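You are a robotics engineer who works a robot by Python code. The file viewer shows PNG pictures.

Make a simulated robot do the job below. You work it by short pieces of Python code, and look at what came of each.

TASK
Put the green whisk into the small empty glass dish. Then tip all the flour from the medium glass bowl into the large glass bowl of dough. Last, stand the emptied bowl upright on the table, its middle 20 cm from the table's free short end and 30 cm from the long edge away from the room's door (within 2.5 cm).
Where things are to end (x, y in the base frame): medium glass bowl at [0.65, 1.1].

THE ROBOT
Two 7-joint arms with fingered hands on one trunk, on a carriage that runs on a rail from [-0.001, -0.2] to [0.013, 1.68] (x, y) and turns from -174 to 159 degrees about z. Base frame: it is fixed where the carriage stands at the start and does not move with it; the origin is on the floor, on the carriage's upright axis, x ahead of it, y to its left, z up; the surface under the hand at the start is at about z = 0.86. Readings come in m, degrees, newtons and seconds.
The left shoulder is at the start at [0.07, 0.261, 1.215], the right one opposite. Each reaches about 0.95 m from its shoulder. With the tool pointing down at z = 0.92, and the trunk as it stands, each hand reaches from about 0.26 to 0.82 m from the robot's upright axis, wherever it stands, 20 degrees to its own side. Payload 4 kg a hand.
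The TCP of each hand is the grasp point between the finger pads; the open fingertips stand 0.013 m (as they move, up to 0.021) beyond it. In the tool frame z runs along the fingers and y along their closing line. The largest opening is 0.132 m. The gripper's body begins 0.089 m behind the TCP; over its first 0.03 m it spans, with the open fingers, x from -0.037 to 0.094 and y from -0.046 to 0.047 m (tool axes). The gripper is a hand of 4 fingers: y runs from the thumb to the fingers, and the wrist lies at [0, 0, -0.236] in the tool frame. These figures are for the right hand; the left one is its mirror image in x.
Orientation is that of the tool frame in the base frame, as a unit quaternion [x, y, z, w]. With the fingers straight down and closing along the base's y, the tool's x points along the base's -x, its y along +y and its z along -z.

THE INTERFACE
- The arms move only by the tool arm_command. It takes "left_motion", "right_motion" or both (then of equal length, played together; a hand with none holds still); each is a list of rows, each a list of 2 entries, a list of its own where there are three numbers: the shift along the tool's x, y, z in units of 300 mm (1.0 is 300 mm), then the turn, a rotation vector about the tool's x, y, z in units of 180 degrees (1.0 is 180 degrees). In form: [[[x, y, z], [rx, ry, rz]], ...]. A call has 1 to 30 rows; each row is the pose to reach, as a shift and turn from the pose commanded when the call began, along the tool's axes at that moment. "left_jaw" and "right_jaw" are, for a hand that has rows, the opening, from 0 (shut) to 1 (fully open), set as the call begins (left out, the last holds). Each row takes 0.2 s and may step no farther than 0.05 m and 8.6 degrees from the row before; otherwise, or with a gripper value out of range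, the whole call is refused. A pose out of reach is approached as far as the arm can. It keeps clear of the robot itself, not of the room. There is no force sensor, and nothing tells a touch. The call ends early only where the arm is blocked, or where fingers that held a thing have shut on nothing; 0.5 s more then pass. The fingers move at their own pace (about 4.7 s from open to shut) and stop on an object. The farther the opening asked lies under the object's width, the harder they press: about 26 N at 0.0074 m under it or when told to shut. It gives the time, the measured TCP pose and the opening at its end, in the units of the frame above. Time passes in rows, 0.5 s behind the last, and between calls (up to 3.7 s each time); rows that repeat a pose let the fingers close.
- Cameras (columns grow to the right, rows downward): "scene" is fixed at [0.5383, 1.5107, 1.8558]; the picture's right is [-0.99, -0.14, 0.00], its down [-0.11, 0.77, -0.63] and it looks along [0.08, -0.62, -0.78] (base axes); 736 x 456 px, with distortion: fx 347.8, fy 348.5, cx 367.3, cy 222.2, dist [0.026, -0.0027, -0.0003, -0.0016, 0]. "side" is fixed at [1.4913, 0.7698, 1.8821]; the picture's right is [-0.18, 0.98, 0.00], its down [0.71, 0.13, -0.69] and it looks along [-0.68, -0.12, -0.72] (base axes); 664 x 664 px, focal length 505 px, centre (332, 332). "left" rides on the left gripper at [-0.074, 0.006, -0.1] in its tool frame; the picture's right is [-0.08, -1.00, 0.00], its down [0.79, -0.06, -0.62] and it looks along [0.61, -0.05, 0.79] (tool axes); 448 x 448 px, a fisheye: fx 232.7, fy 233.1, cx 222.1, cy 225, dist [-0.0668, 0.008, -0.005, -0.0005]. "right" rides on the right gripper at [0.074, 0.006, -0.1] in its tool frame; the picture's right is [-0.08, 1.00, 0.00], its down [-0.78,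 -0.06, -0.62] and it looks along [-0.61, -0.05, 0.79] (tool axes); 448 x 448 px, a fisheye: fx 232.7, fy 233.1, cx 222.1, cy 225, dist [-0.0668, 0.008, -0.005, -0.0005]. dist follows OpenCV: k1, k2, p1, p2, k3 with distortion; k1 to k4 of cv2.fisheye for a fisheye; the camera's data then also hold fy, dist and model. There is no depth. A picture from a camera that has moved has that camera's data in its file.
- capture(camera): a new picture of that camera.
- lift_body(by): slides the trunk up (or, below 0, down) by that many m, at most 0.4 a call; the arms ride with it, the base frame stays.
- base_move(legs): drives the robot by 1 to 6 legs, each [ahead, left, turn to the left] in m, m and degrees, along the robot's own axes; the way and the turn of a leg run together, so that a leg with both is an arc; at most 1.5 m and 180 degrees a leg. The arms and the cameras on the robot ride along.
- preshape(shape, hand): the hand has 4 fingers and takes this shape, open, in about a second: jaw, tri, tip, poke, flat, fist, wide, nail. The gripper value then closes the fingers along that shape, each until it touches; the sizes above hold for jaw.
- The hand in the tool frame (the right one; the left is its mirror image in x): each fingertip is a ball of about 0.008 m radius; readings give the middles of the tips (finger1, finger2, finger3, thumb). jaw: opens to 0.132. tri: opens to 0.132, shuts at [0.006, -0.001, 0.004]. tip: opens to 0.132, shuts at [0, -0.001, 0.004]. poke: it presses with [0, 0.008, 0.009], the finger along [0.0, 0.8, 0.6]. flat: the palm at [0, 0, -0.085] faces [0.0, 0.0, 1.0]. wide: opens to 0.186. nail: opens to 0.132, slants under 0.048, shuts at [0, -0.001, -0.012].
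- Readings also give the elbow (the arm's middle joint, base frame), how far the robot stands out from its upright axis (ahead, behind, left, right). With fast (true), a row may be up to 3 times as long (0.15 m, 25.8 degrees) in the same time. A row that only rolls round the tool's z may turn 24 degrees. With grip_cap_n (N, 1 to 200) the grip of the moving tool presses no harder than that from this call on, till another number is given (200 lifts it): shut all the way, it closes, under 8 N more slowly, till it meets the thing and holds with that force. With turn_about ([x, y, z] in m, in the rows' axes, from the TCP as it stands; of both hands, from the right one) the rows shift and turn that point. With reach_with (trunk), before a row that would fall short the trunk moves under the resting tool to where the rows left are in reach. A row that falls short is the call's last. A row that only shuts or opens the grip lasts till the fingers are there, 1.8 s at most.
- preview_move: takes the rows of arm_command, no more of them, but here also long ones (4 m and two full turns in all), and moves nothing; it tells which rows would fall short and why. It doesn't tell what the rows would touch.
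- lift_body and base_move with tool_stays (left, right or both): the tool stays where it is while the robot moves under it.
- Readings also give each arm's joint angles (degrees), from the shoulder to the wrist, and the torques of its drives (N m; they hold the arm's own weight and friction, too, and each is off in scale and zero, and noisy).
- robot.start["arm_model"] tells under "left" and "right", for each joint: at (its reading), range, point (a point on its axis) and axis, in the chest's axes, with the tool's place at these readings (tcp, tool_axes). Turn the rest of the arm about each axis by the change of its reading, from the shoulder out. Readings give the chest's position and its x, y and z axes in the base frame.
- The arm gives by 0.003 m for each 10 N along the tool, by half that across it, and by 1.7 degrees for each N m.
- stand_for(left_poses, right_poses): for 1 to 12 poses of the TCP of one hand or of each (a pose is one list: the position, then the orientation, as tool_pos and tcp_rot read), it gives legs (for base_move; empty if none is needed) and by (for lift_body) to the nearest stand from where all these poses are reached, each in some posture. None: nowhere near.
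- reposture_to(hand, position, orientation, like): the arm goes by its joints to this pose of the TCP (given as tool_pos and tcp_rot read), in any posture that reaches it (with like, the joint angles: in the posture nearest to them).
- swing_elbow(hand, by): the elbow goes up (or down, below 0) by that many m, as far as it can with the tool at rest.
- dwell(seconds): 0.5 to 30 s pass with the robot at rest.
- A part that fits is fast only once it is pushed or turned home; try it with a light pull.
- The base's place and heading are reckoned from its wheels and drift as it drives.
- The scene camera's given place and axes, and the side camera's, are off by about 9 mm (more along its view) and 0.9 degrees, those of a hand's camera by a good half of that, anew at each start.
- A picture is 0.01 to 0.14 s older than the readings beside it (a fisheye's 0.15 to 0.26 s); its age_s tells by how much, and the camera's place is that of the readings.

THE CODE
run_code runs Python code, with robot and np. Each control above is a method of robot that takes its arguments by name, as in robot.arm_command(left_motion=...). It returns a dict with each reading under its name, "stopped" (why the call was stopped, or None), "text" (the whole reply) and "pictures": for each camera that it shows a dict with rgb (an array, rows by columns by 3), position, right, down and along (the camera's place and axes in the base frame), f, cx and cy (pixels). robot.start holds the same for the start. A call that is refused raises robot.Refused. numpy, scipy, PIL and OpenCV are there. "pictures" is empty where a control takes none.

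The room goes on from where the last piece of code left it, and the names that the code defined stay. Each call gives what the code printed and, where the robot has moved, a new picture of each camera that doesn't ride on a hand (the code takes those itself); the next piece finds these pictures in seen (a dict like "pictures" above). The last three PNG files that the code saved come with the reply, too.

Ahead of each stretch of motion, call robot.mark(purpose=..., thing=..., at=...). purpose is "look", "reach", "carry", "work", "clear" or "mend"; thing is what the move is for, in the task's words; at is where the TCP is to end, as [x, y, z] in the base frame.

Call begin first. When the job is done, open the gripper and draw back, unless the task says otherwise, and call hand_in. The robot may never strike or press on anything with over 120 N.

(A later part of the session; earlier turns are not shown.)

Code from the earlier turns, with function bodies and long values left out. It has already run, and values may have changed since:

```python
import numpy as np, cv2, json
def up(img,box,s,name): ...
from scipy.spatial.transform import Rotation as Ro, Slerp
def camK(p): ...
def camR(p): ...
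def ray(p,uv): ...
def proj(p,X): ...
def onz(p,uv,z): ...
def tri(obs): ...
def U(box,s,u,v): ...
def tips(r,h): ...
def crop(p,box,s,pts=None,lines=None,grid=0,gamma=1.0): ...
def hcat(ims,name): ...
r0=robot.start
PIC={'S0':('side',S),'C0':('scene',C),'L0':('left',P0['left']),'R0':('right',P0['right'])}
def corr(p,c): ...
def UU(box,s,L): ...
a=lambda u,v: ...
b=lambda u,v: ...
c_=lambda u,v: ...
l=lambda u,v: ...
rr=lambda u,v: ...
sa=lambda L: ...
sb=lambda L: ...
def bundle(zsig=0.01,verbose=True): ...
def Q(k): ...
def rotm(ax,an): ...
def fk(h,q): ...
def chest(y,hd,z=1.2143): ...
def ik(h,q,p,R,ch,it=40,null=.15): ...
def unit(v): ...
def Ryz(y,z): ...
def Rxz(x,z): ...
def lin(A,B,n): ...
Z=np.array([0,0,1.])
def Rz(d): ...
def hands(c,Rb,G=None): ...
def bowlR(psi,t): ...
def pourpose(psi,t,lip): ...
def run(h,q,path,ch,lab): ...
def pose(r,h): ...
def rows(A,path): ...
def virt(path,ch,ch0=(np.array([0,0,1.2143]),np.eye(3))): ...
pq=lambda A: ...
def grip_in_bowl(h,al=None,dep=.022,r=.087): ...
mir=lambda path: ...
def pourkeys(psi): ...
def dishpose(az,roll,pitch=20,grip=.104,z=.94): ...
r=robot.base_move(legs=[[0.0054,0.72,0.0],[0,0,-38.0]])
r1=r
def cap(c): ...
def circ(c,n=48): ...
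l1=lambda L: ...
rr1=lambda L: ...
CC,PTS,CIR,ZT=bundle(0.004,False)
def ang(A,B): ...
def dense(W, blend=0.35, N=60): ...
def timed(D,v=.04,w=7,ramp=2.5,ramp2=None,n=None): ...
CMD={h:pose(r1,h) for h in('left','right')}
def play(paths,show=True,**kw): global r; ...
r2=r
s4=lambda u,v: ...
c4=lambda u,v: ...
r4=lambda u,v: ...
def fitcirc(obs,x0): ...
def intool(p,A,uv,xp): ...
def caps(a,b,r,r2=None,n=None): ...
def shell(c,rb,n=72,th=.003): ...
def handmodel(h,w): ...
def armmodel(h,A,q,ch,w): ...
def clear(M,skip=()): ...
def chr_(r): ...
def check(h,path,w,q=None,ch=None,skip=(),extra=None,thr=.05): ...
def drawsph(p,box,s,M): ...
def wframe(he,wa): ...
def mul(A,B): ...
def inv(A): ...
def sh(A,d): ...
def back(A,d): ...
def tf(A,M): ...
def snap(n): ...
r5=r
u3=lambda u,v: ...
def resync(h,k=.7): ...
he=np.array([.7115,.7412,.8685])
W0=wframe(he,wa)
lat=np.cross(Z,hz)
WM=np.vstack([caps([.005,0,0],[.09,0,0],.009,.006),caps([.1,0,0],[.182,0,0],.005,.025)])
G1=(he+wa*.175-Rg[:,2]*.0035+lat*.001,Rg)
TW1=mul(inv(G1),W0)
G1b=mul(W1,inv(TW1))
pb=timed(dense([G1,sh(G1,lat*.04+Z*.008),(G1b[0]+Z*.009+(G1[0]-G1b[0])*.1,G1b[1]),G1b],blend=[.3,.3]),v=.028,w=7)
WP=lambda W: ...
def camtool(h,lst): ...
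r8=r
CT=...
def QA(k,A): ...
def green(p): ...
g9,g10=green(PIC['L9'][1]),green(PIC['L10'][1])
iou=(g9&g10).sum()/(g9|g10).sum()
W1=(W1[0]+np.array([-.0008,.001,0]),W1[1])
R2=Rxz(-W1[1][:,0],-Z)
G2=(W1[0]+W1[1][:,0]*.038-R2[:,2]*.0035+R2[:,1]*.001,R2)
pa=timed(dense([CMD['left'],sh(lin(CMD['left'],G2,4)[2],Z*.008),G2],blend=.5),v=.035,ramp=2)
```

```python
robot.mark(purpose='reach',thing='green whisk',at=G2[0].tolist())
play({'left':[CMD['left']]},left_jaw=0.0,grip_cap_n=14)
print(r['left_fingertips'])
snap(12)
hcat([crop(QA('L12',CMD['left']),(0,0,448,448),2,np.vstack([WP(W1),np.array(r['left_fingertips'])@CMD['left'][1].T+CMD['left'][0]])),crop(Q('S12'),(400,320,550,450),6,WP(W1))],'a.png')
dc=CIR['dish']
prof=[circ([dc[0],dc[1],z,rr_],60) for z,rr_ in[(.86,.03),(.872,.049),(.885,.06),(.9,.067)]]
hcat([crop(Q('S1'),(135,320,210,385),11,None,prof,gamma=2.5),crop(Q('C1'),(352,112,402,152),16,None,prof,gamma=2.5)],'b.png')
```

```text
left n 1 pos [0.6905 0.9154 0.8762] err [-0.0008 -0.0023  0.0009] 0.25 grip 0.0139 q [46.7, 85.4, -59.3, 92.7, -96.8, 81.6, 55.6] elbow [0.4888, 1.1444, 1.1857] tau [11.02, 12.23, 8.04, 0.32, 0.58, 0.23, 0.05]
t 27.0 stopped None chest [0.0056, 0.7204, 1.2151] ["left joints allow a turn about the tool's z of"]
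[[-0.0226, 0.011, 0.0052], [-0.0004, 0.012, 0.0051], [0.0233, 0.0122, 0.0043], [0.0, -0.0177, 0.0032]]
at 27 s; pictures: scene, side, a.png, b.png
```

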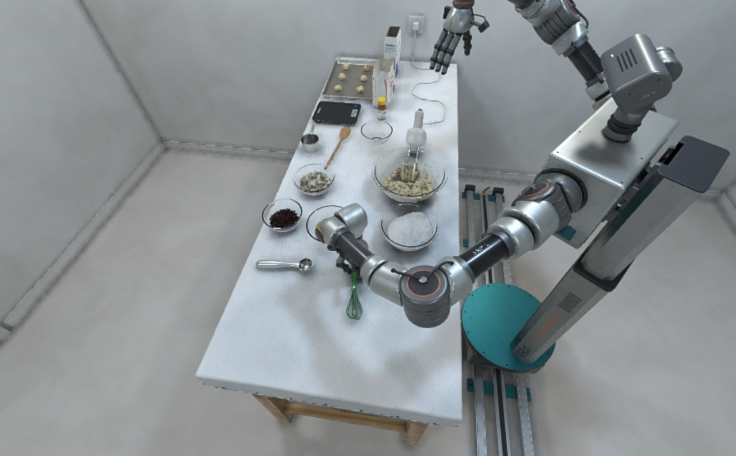

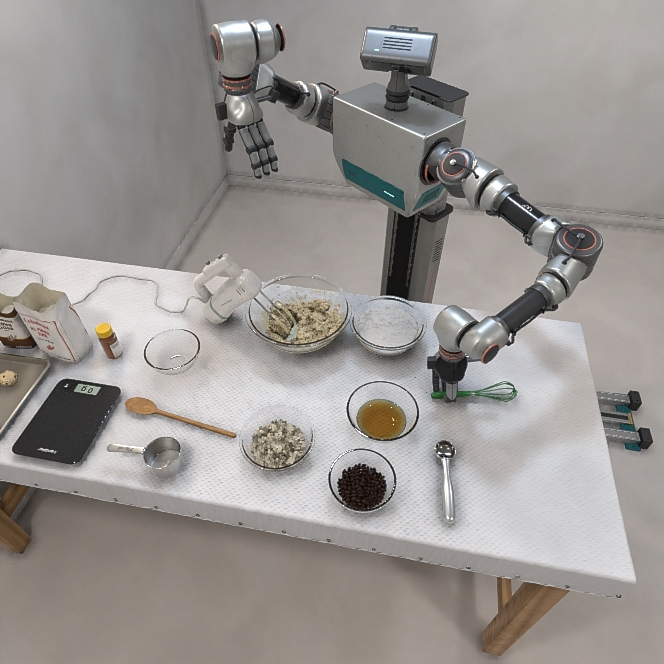

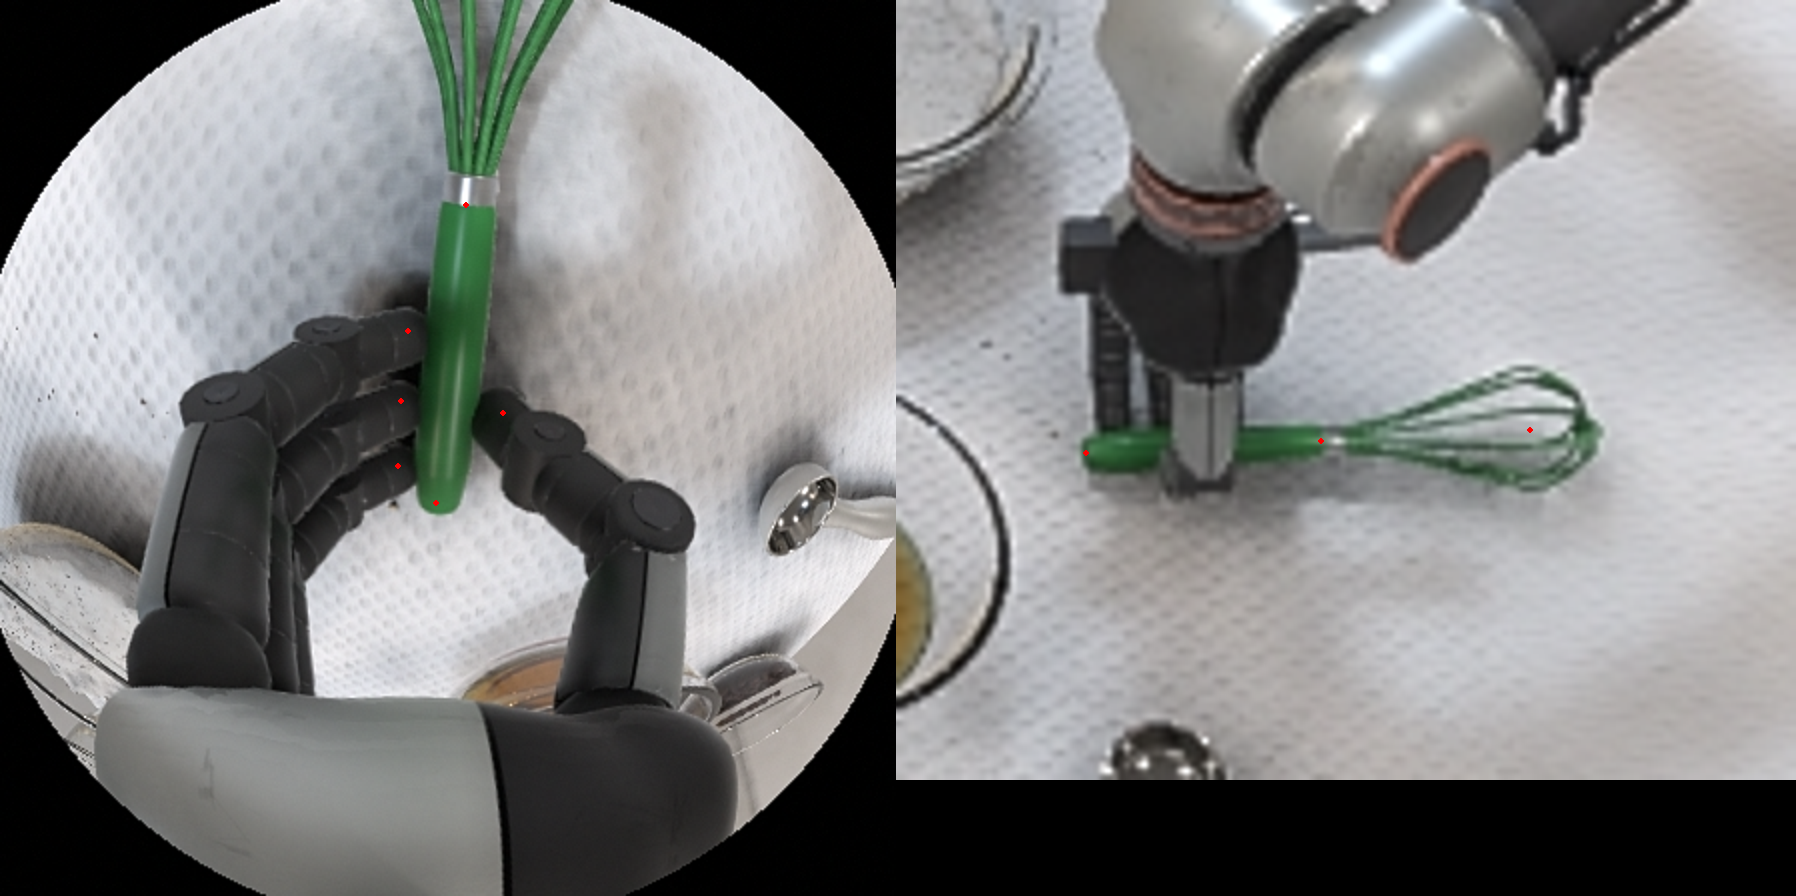

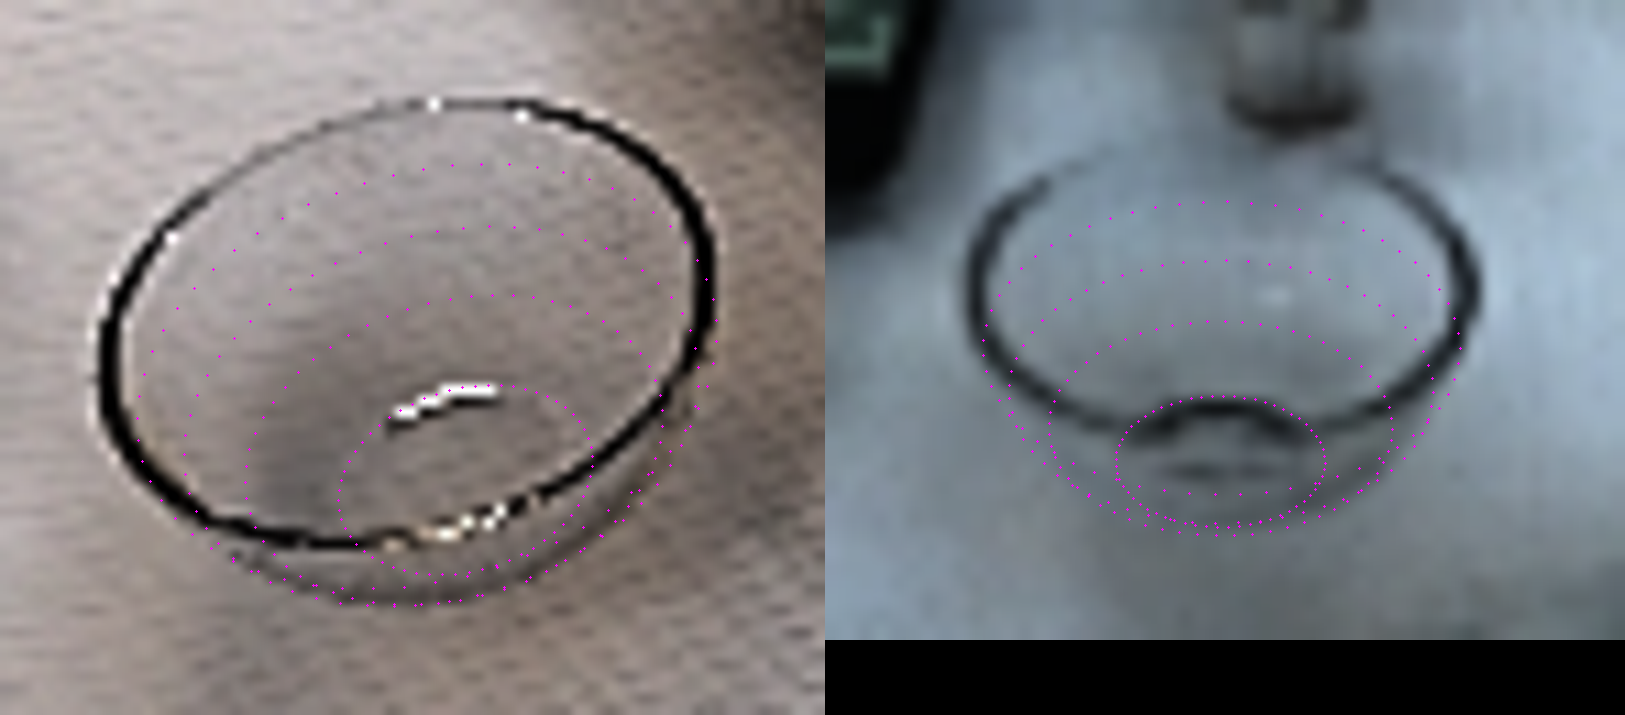

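```python
resync('left',.5)
TW2=(np.array([.0365,-.003,.0035]),Rxz([-1,-.008,0],[0,0,-1]))
def whisk_in_dish(az,roll,pitch=22.5,off=.022,zb=.8935):
    hdg=Rz(az)[:,0];p=np.radians(pitch);ax=unit(hdg*np.cos(p)-Z*np.sin(p))
    b=np.array([dc[0],dc[1],zb])+hdg*off
    W=(b-ax*.182,Rxz(ax,Z)@rotm([1,0,0],np.radians(roll)));return mul(W,inv(TW2)),W
ch=chr_(r);LD=tf(TW2,WM)
for az,roll in[(200,55),(204,55),(210,55),(212,52)]:
    D,W=whisk_in_dish(az,roll);print(az,roll,D[0])
    pl=[sh(CMD['left'],Z*.17),sh(D,Z*.11),D]
    check('left',timed(dense([CMD['left']]+pl)),.014,thr=.07,extra=LD)
    print(robot.preview_move(left_motion=rows(CMD['left'],pl))['text'].split('\nleft fing')[0])
    qf=ik('left',np.radians([75,13,-78,31,70,-25,-18]),*D,ch,it=60)[0]
    check('left',[D],.014,q=qf,thr=.07)
```

```text
200 55 [0.8144 0.2499 0.9535]
left ikerr 0.0000 margin 11 [  72.   10.  -60.   28. -116.   28.  148.] {('hand', 'table'): (0.0128, 0), ('hand', 'med'): (0.0667, 0), ('load', 'table'): (0.0095, 24), ('load', 'oil'): (0.0651, 1), ('load', 'med'): (0.0425, 11), ('load', 'big'): (0.0065, 17), ('load', 'mixer'): (0.0561, 17), ('load', 'dish'): (0.0031, 24), ('hand', 'dish'): (0.0282, 24)}
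every row is in reach
left ikerr 0.0000 margin 34 [ 68.  11. -73.  49.  36. -32.  10.] {('hand', 'table'): (0.0699, 0), ('hand', 'dish'): (0.0282, 0), ('arm', 'mixer'): (0.0106, 0), ('arm', 'big'): (0.0306, 0)}
204 55 [0.8114 0.257  0.9535]
left ikerr 0.0000 margin 6 [  70.   12.  -57.   36. -132.   32.  163.] {('hand', 'table'): (0.0127, 0), ('hand', 'med'): (0.0667, 0), ('load', 'table'): (0.0095, 24), ('load', 'oil'): (0.0651, 1), ('load', 'med'): (0.0405, 11), ('load', 'big'): (0.0057, 17), ('load', 'mixer'): (0.0541, 17), ('load', 'dish'): (0.0031, 24), ('hand', 'dish'): (0.0281, 24), ('hand', 'big'): (0.0687, 24), ('arm', 'big'): (0.0688, 24)}
every row is in reach
left ikerr 0.0000 margin 35 [ 67.  12. -72.  52.  28. -36.  18.] {('hand', 'table'): (0.0699, 0), ('hand', 'big'): (0.0687, 0), ('hand', 'dish'): (0.0281, 0), ('arm', 'mixer'): (-0.0004, 0), ('arm', 'big'): (0.0236, 0), ('arm', 'med'): (0.063, 0)}
210 55 [0.806  0.2673 0.9535]
left ikerr 0.0044 margin 0 [  63.   10.  -39.   46. -156.   42.  171.] {('hand', 'table'): (0.0125, 0), ('hand', 'med'): (0.0667, 0), ('load', 'table'): (0.0095, 24), ('load', 'oil'): (0.0652, 1), ('load', 'med'): (0.0376, 11), ('load', 'big'): (0.0043, 13), ('load', 'mixer'): (0.0511, 17), ('load', 'dish'): (0.0031, 24), ('hand', 'dish'): (0.0282, 24), ('arm', 'mixer'): (0.0512, 24), ('arm', 'big'): (0.0367, 24), ('hand', 'mixer'): (0.0544, 24), ('hand', 'big'): (0.061, 24), ('arm', 'med'): (0.0598, 24)}
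every row is in reach
left ikerr 0.0000 margin 36 [ 65.  13. -72.  56.  20. -42.  28.] {('hand', 'table'): (0.0699, 0), ('hand', 'mixer'): (0.0544, 0), ('hand', 'big'): (0.061, 0), ('hand', 'dish'): (0.0282, 0), ('arm', 'mixer'): (-0.0167, 0), ('arm', 'big'): (0.0177, 0), ('arm', 'med'): (0.0546, 0)}
212 52 [0.8041 0.2703 0.9536]
left ikerr 0.0067 margin 0 [  62.    7.  -33.   47. -163.   48.  172.] {('hand', 'table'): (0.0125, 0), ('hand', 'med'): (0.0667, 0), ('load', 'table'): (0.0095, 24), ('load', 'oil'): (0.0652, 1), ('load', 'med'): (0.0384, 11), ('load', 'big'): (0.0052, 17), ('load', 'mixer'): (0.0493, 17), ('load', 'dish'): (0.0033, 24), ('arm', 'big'): (0.0329, 24), ('hand', 'dish'): (0.0277, 24), ('arm', 'mixer'): (0.049, 24), ('arm', 'med'): (0.0552, 24), ('hand', 'mixer'): (0.0522, 24), ('hand', 'big'): (0.0677, 24)}
every row is in reach
left ikerr 0.0000 margin 35 [ 67.  12. -73.  56.  21. -47.  29.] {('hand', 'mixer'): (0.0522, 0), ('hand', 'big'): (0.0677, 0), ('hand', 'dish'): (0.0277, 0), ('arm', 'mixer'): (-0.0222, 0), ('arm', 'big'): (0.0262, 0), ('arm', 'med'): (0.0614, 0)}
at 27 s; pictures: scene, side
```

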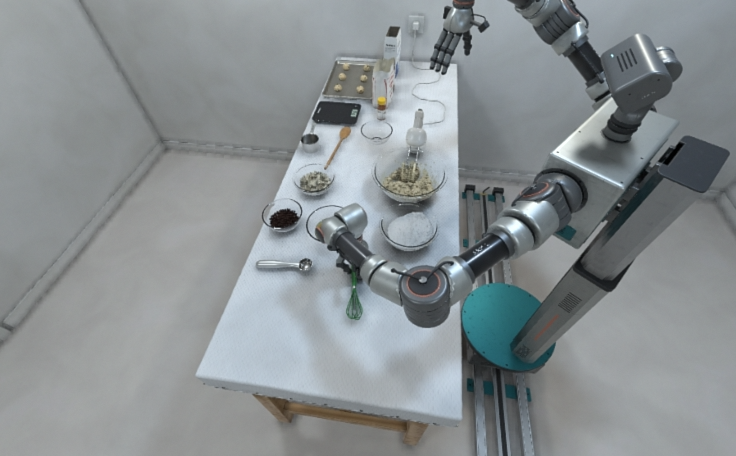

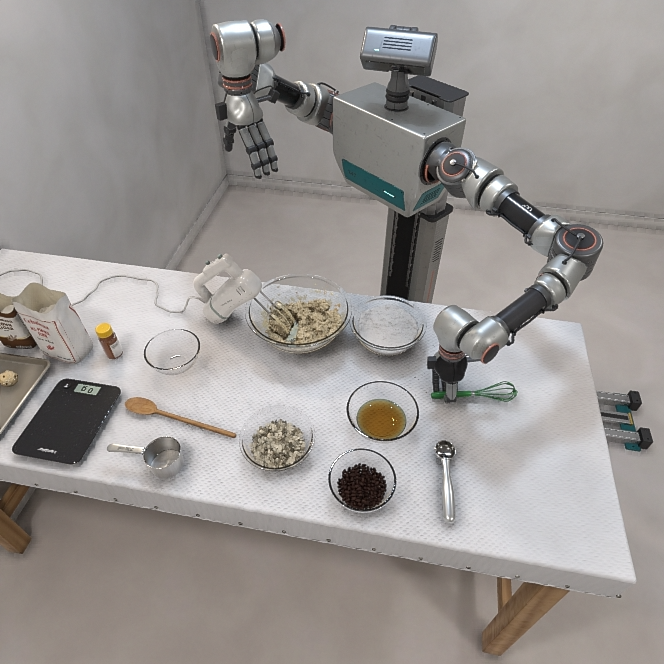

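```python
D,W=whisk_in_dish(202,58)
A=CMD['left'];mid=lin(A,D,10)
pl=[A,(np.array([.715,.90,1.07]),mid[0][1]),(np.array([.825,.58,1.11]),mid[5][1]),sh(D,[.005,.0,.12]),sh(D,Z*.025)]
pa=timed(dense(pl,blend=[.4,.45,.4]),v=.045,w=8,ramp=3,ramp2=4)
check('left',pa,.014,thr=.07,extra=LD)
o=robot.preview_move(left_motion=rows(A,pa+[D]))['text'];print(len(pa),o)
assert o.startswith('every')
robot.mark(purpose='carry',thing='green whisk',at=D[0].tolist())
play({'left':pa});print(r['left_fingertips'])
snap(13);A=pose(r,'left');Wn=mul(A,TW2)
hcat([crop(QA('L13',A),(0,0,448,448),2,WP(Wn),[circ(dc,90)]),crop(Q('S13'),(120,290,250,420),7,WP(Wn),[circ(dc)])],'a.png')
hcat([crop(Q('R13'),(190,170,320,290),7,WP(Wn),[circ(dc)]),crop(Q('C13'),(325,95,405,165),11,WP(Wn),[circ(dc)])],'b.png')
```

```text
left ikerr 0.0000 margin 11 [  71.   14.  -60.   36. -123.   29.  157.] {('hand', 'table'): (0.0121, 0), ('hand', 'med'): (0.0671, 0), ('hand', 'oil'): (0.0696, 0), ('load', 'table'): (0.0101, 0), ('load', 'oil'): (0.0568, 2), ('load', 'big'): (0.0401, 15), ('load', 'dish'): (0.0191, 23), ('hand', 'dish'): (0.052, 23)}
24 every row is in reach
left fingertips at the last pose, as now bent (base frame): [[0.797, 0.236, 0.948], [0.816, 0.243, 0.958], [0.836, 0.251, 0.966], [0.818, 0.263, 0.935]]
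left n 24 pos [0.8134 0.2537 0.9738] err [ 0.0005  0.     -0.0047] 0.20 grip 0.0126 q [68.3, 11.7, -48.6, 36.5, -130.3, 31.8, 152.6] elbow [0.5305, 0.7129, 1.0963] tau [28.27, 0.62, 4.62, 6.34, 0.92, -0.81, 0.07]
t 32.3 stopped None chest [0.006, 0.7207, 1.2149] ["left joints allow a turn about the tool's z of"]
[[-0.0233, 0.0101, 0.0047], [0.0003, 0.0108, 0.0051], [0.0227, 0.0108, 0.0052], [0.0003, -0.0188, 0.0046]]
at 32 s; pictures: scene, side, a.png, b.png
```

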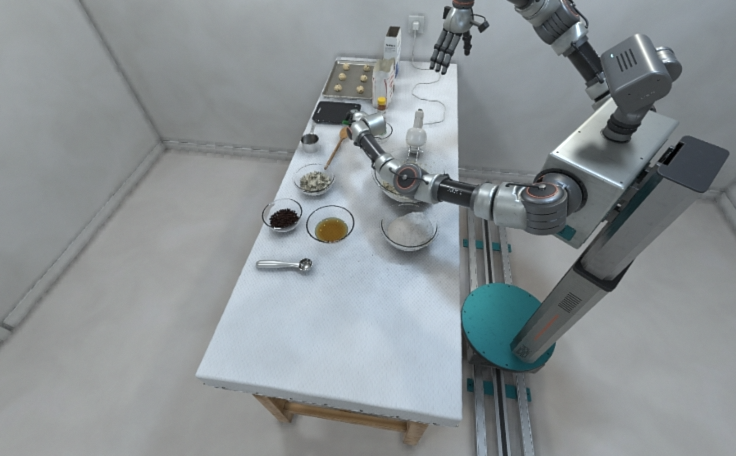

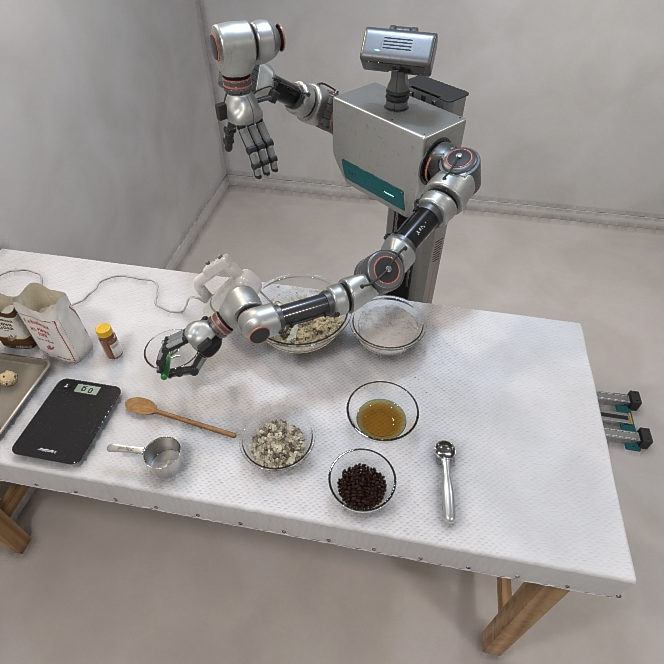

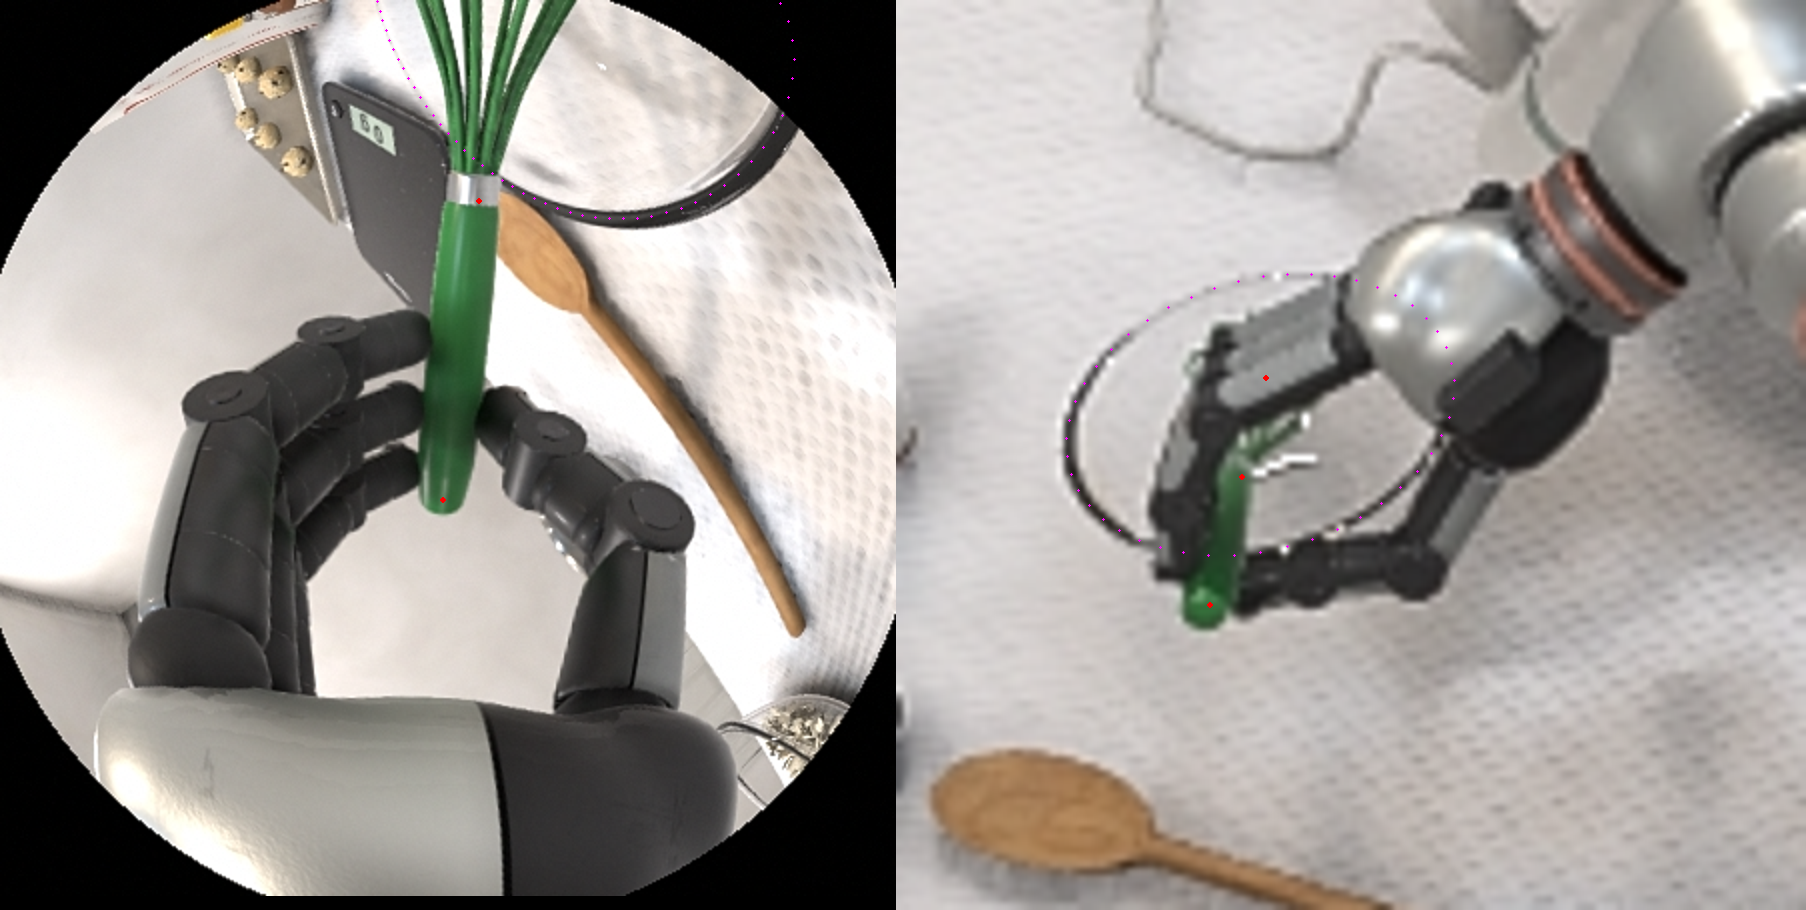

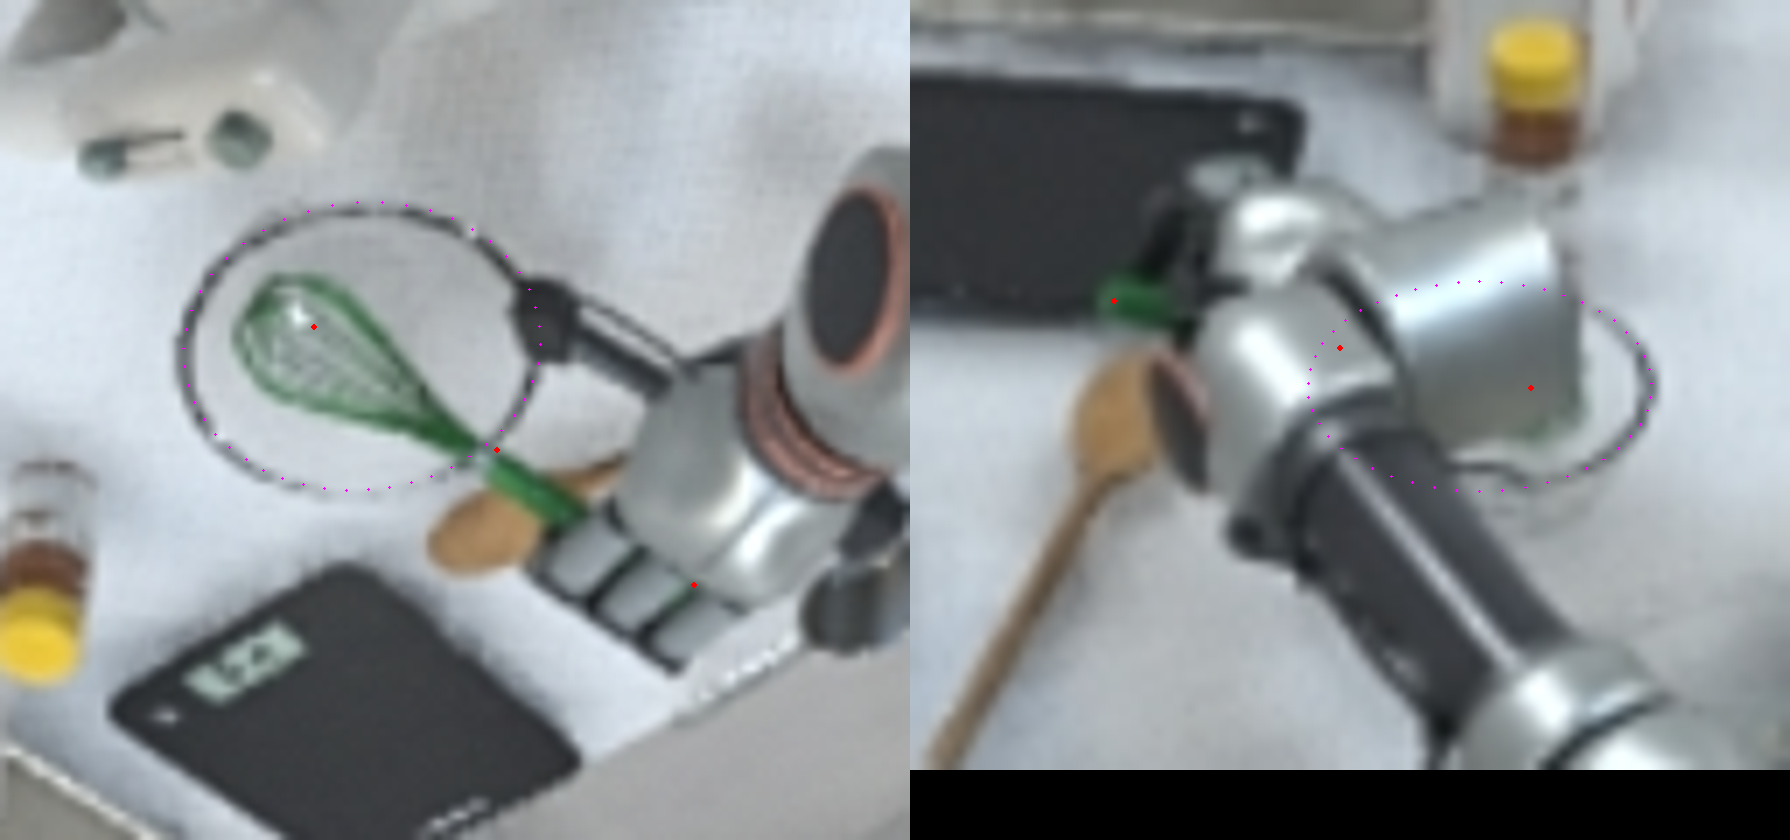

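```python
resync('left',.9)
D2=sh(D,[-.0005,.0005,-.0015])
pa=timed(dense([CMD['left'],D2]),v=.009,ramp=1.5,ramp2=2)
robot.mark(purpose='carry',thing='green whisk',at=D2[0].tolist())
play({'left':pa});print(r['left_fingertips'])
snap(14);A=pose(r,'left');Wn=mul(A,TW2);print(WP(Wn))
rimc=np.array([dc[0],dc[1],dc[2]+.002])-Rz(202)[:,0]*dc[3]
hcat([crop(QA('L14',A),(130,0,400,280),4,np.vstack([WP(Wn),rimc]),[circ(dc,90)]),crop(Q('R14'),(200,180,320,290),7,WP(Wn),[circ(dc)])],'a.png')
```

```text
left n 5 pos [0.814  0.2529 0.9543] err [ 0.0016 -0.0013  0.0023] 0.20 grip 0.0126 q [67.0, 10.7, -48.2, 33.9, -129.2, 29.2, 150.2] elbow [0.5276, 0.7062, 1.0871] tau [28.88, -0.06, 4.53, 5.96, 0.87, -0.75, 0.09]
t 33.7 stopped None chest [0.006, 0.7205, 1.2149] ["left joints allow a turn about the tool's z of"]
[[-0.0233, 0.0101, 0.0047], [0.0003, 0.0108, 0.0051], [0.0227, 0.0108, 0.0052], [0.0003, -0.0188, 0.0046]]
[[0.8473 0.265  0.964 ]
 [0.7647 0.2317 0.9269]
 [0.6915 0.2022 0.8941]]
at 34 s; pictures: scene, side, a.png
```

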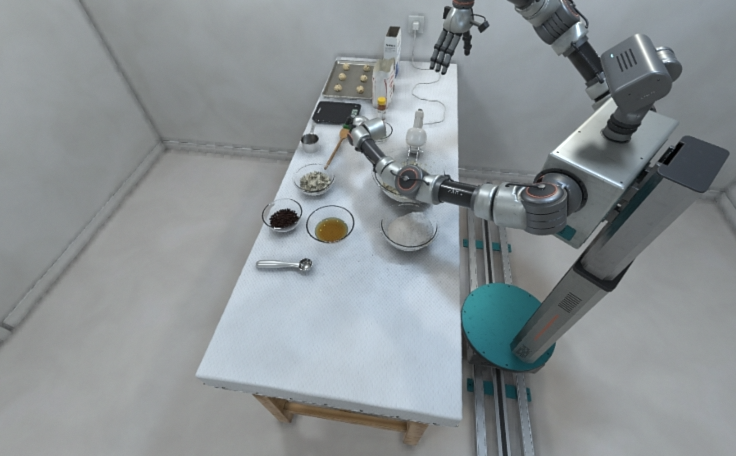

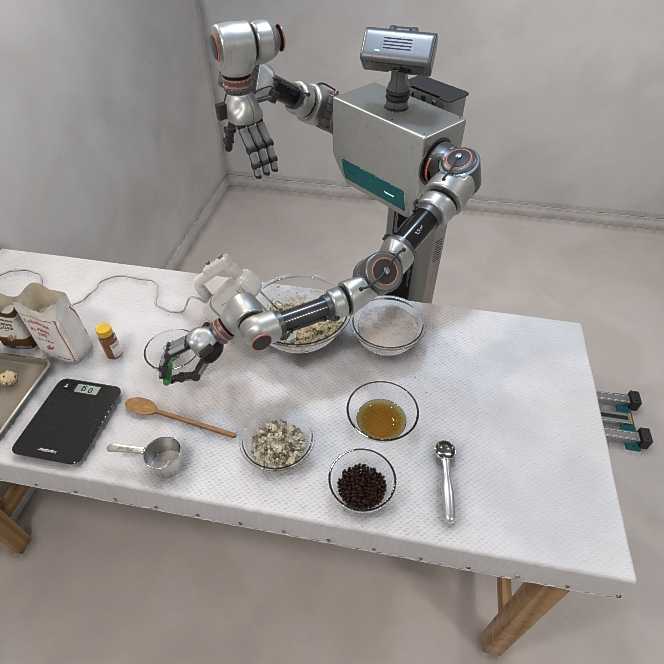

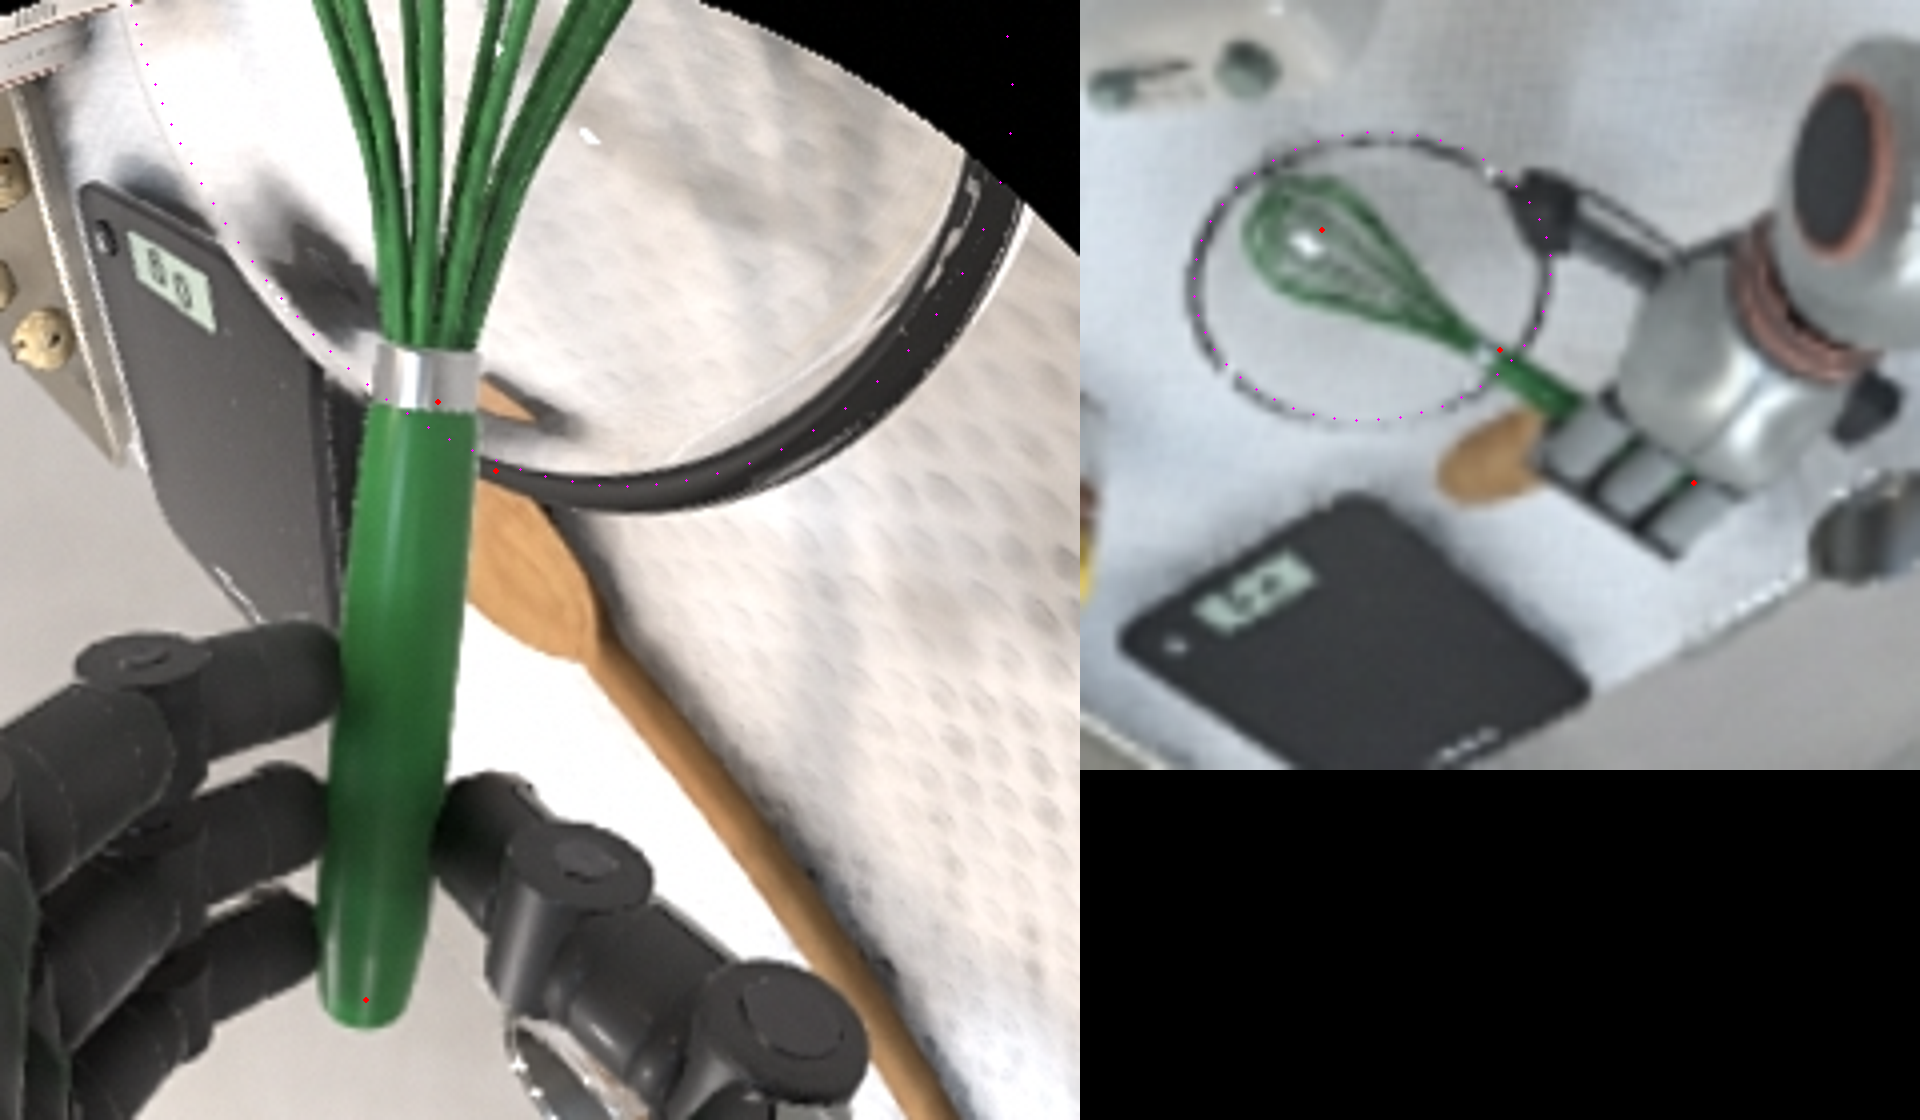

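```python
D3=sh(CMD['left'],[-.001,0,-.003])
robot.mark(purpose='carry',thing='green whisk',at=D3[0].tolist())
play({'left':[D3]},left_jaw=0.165);print(r['left_fingertips'])
snap(15);A=pose(r,'left');Wn=mul(A,TW2);print(WP(Wn))
hcat([crop(QA('L15',A),(130,0,400,280),4,np.vstack([WP(Wn),rimc]),[circ(dc,90)]),crop(Q('R15'),(200,180,320,290),7,WP(Wn),[circ(dc)])],'a.png')
```

```text
left n 1 pos [0.8128 0.2545 0.952 ] err [0.0014 0.0003 0.003 ] 0.20 grip 0.0157 q [66.9, 10.5, -48.1, 33.4, -128.9, 28.8, 149.6] elbow [0.5255, 0.7058, 1.0899] tau [27.2, 0.03, 4.32, 5.79, 0.84, -0.67, 0.06]
t 34.4 stopped None chest [0.0059, 0.7206, 1.2149] ["left joints allow a turn about the tool's z of"]
[[-0.023, 0.013, 0.0046], [0.0, 0.0129, 0.005], [0.0233, 0.0132, 0.0057], [0.0006, -0.0212, 0.0041]]
[[0.8461 0.2666 0.9617]
 [0.7635 0.2333 0.9246]
 [0.6903 0.2038 0.8918]]
at 35 s; pictures: scene, side, a.png
```

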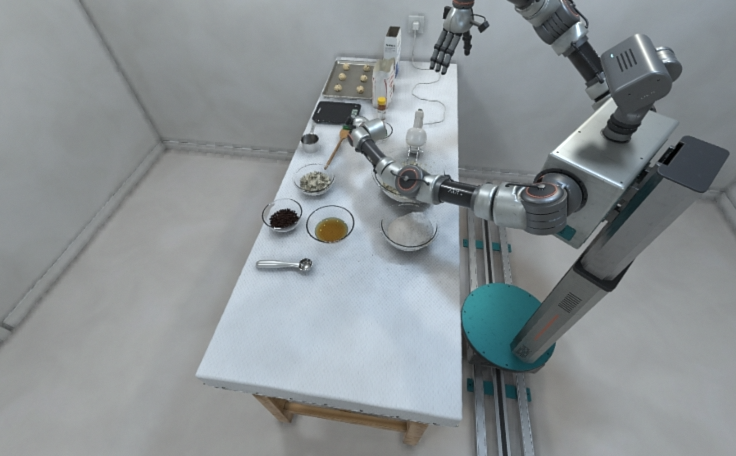

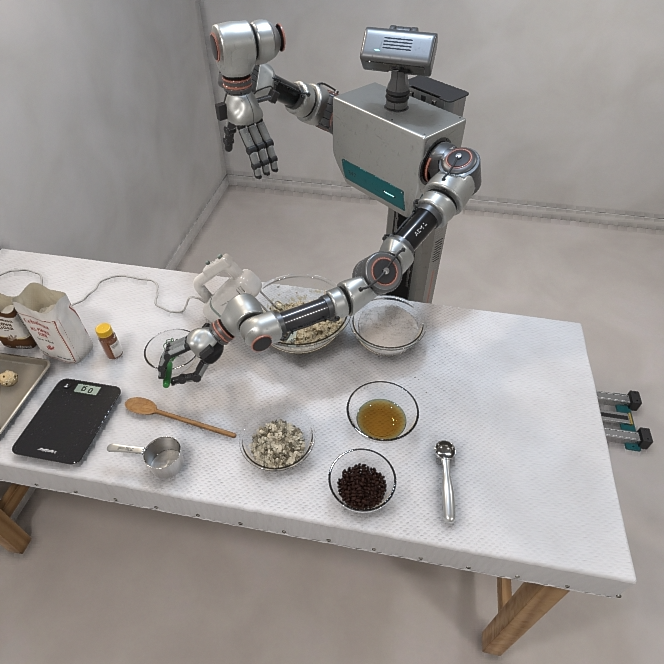

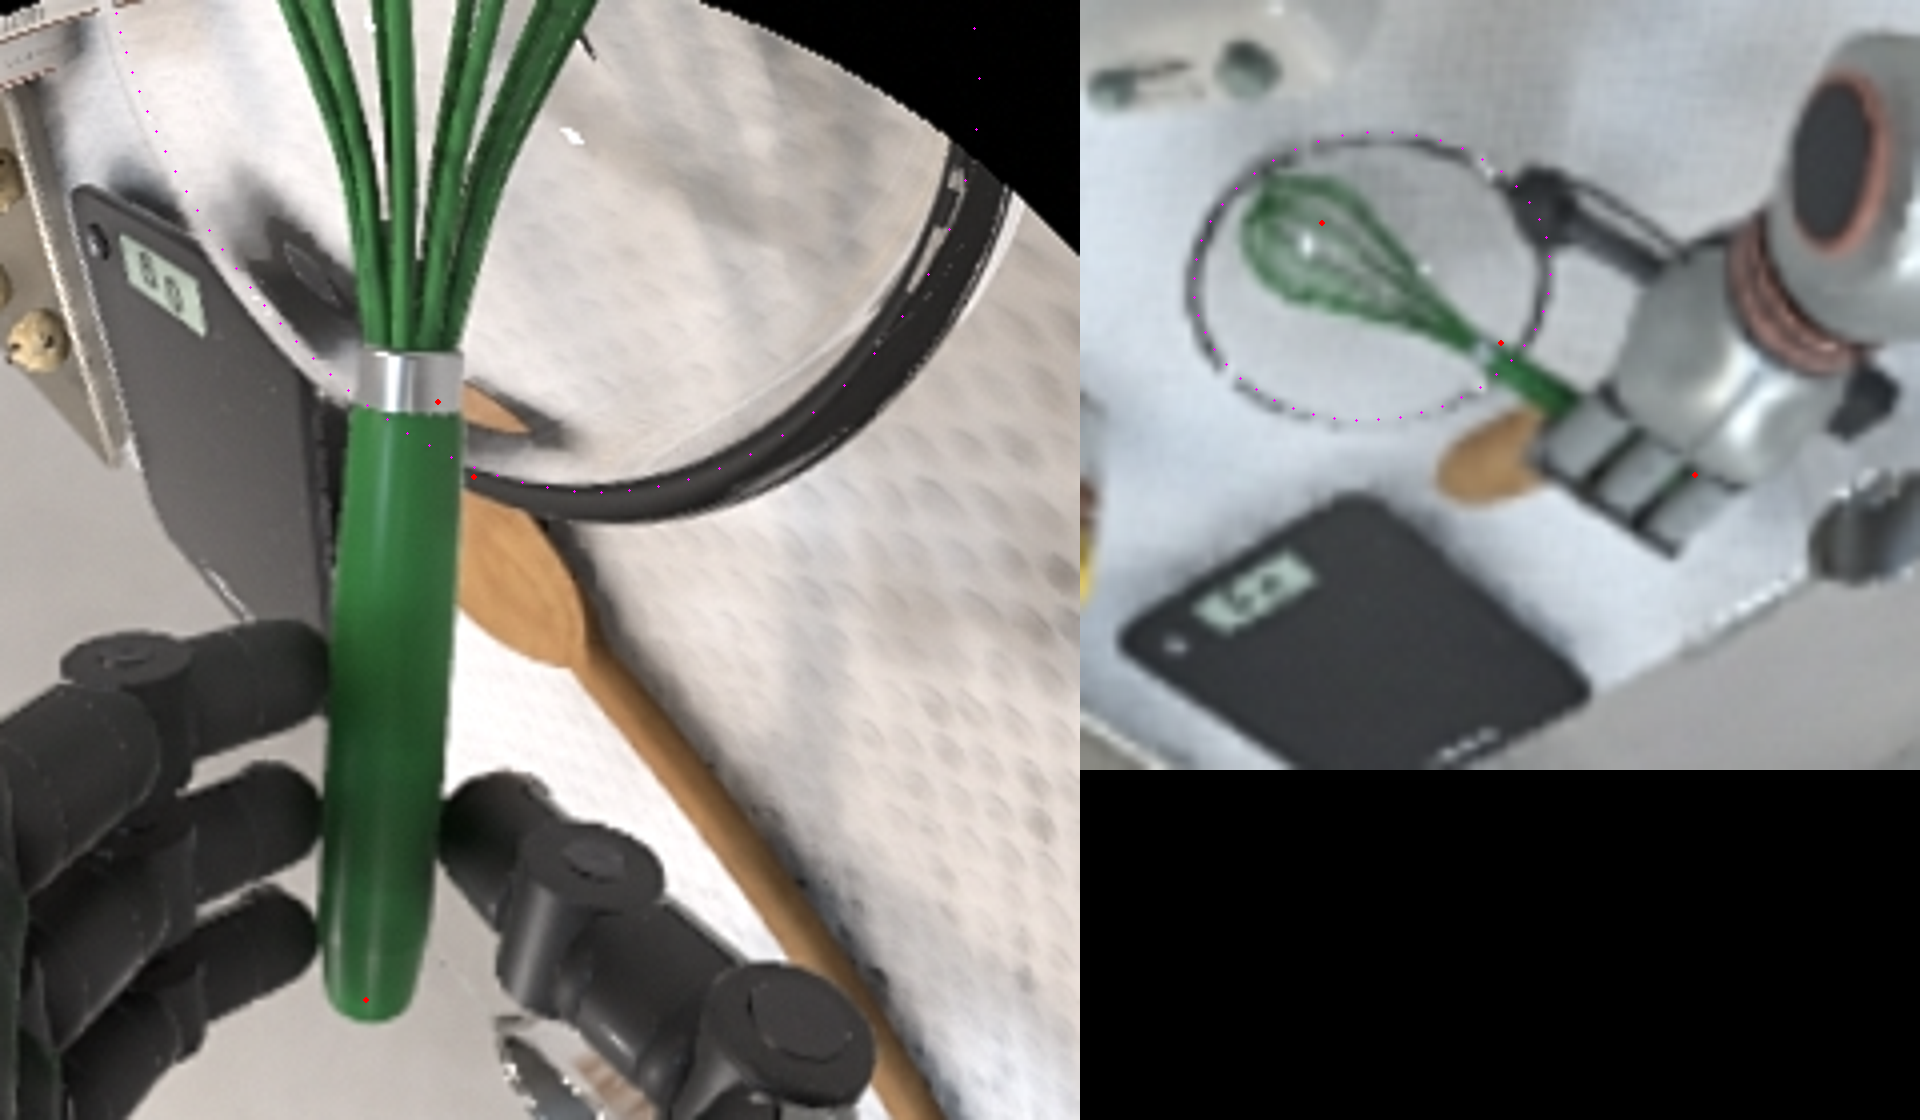

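```python
snap(16)
hcat([crop(QA('L16',A),(130,0,400,280),4,np.vstack([WP(Wn),rimc]),[circ(dc,90)]),crop(Q('R16'),(200,180,320,290),7,WP(Wn),[circ(dc)])],'a.png')
```

```text
at 35 s; pictures: a.png
```

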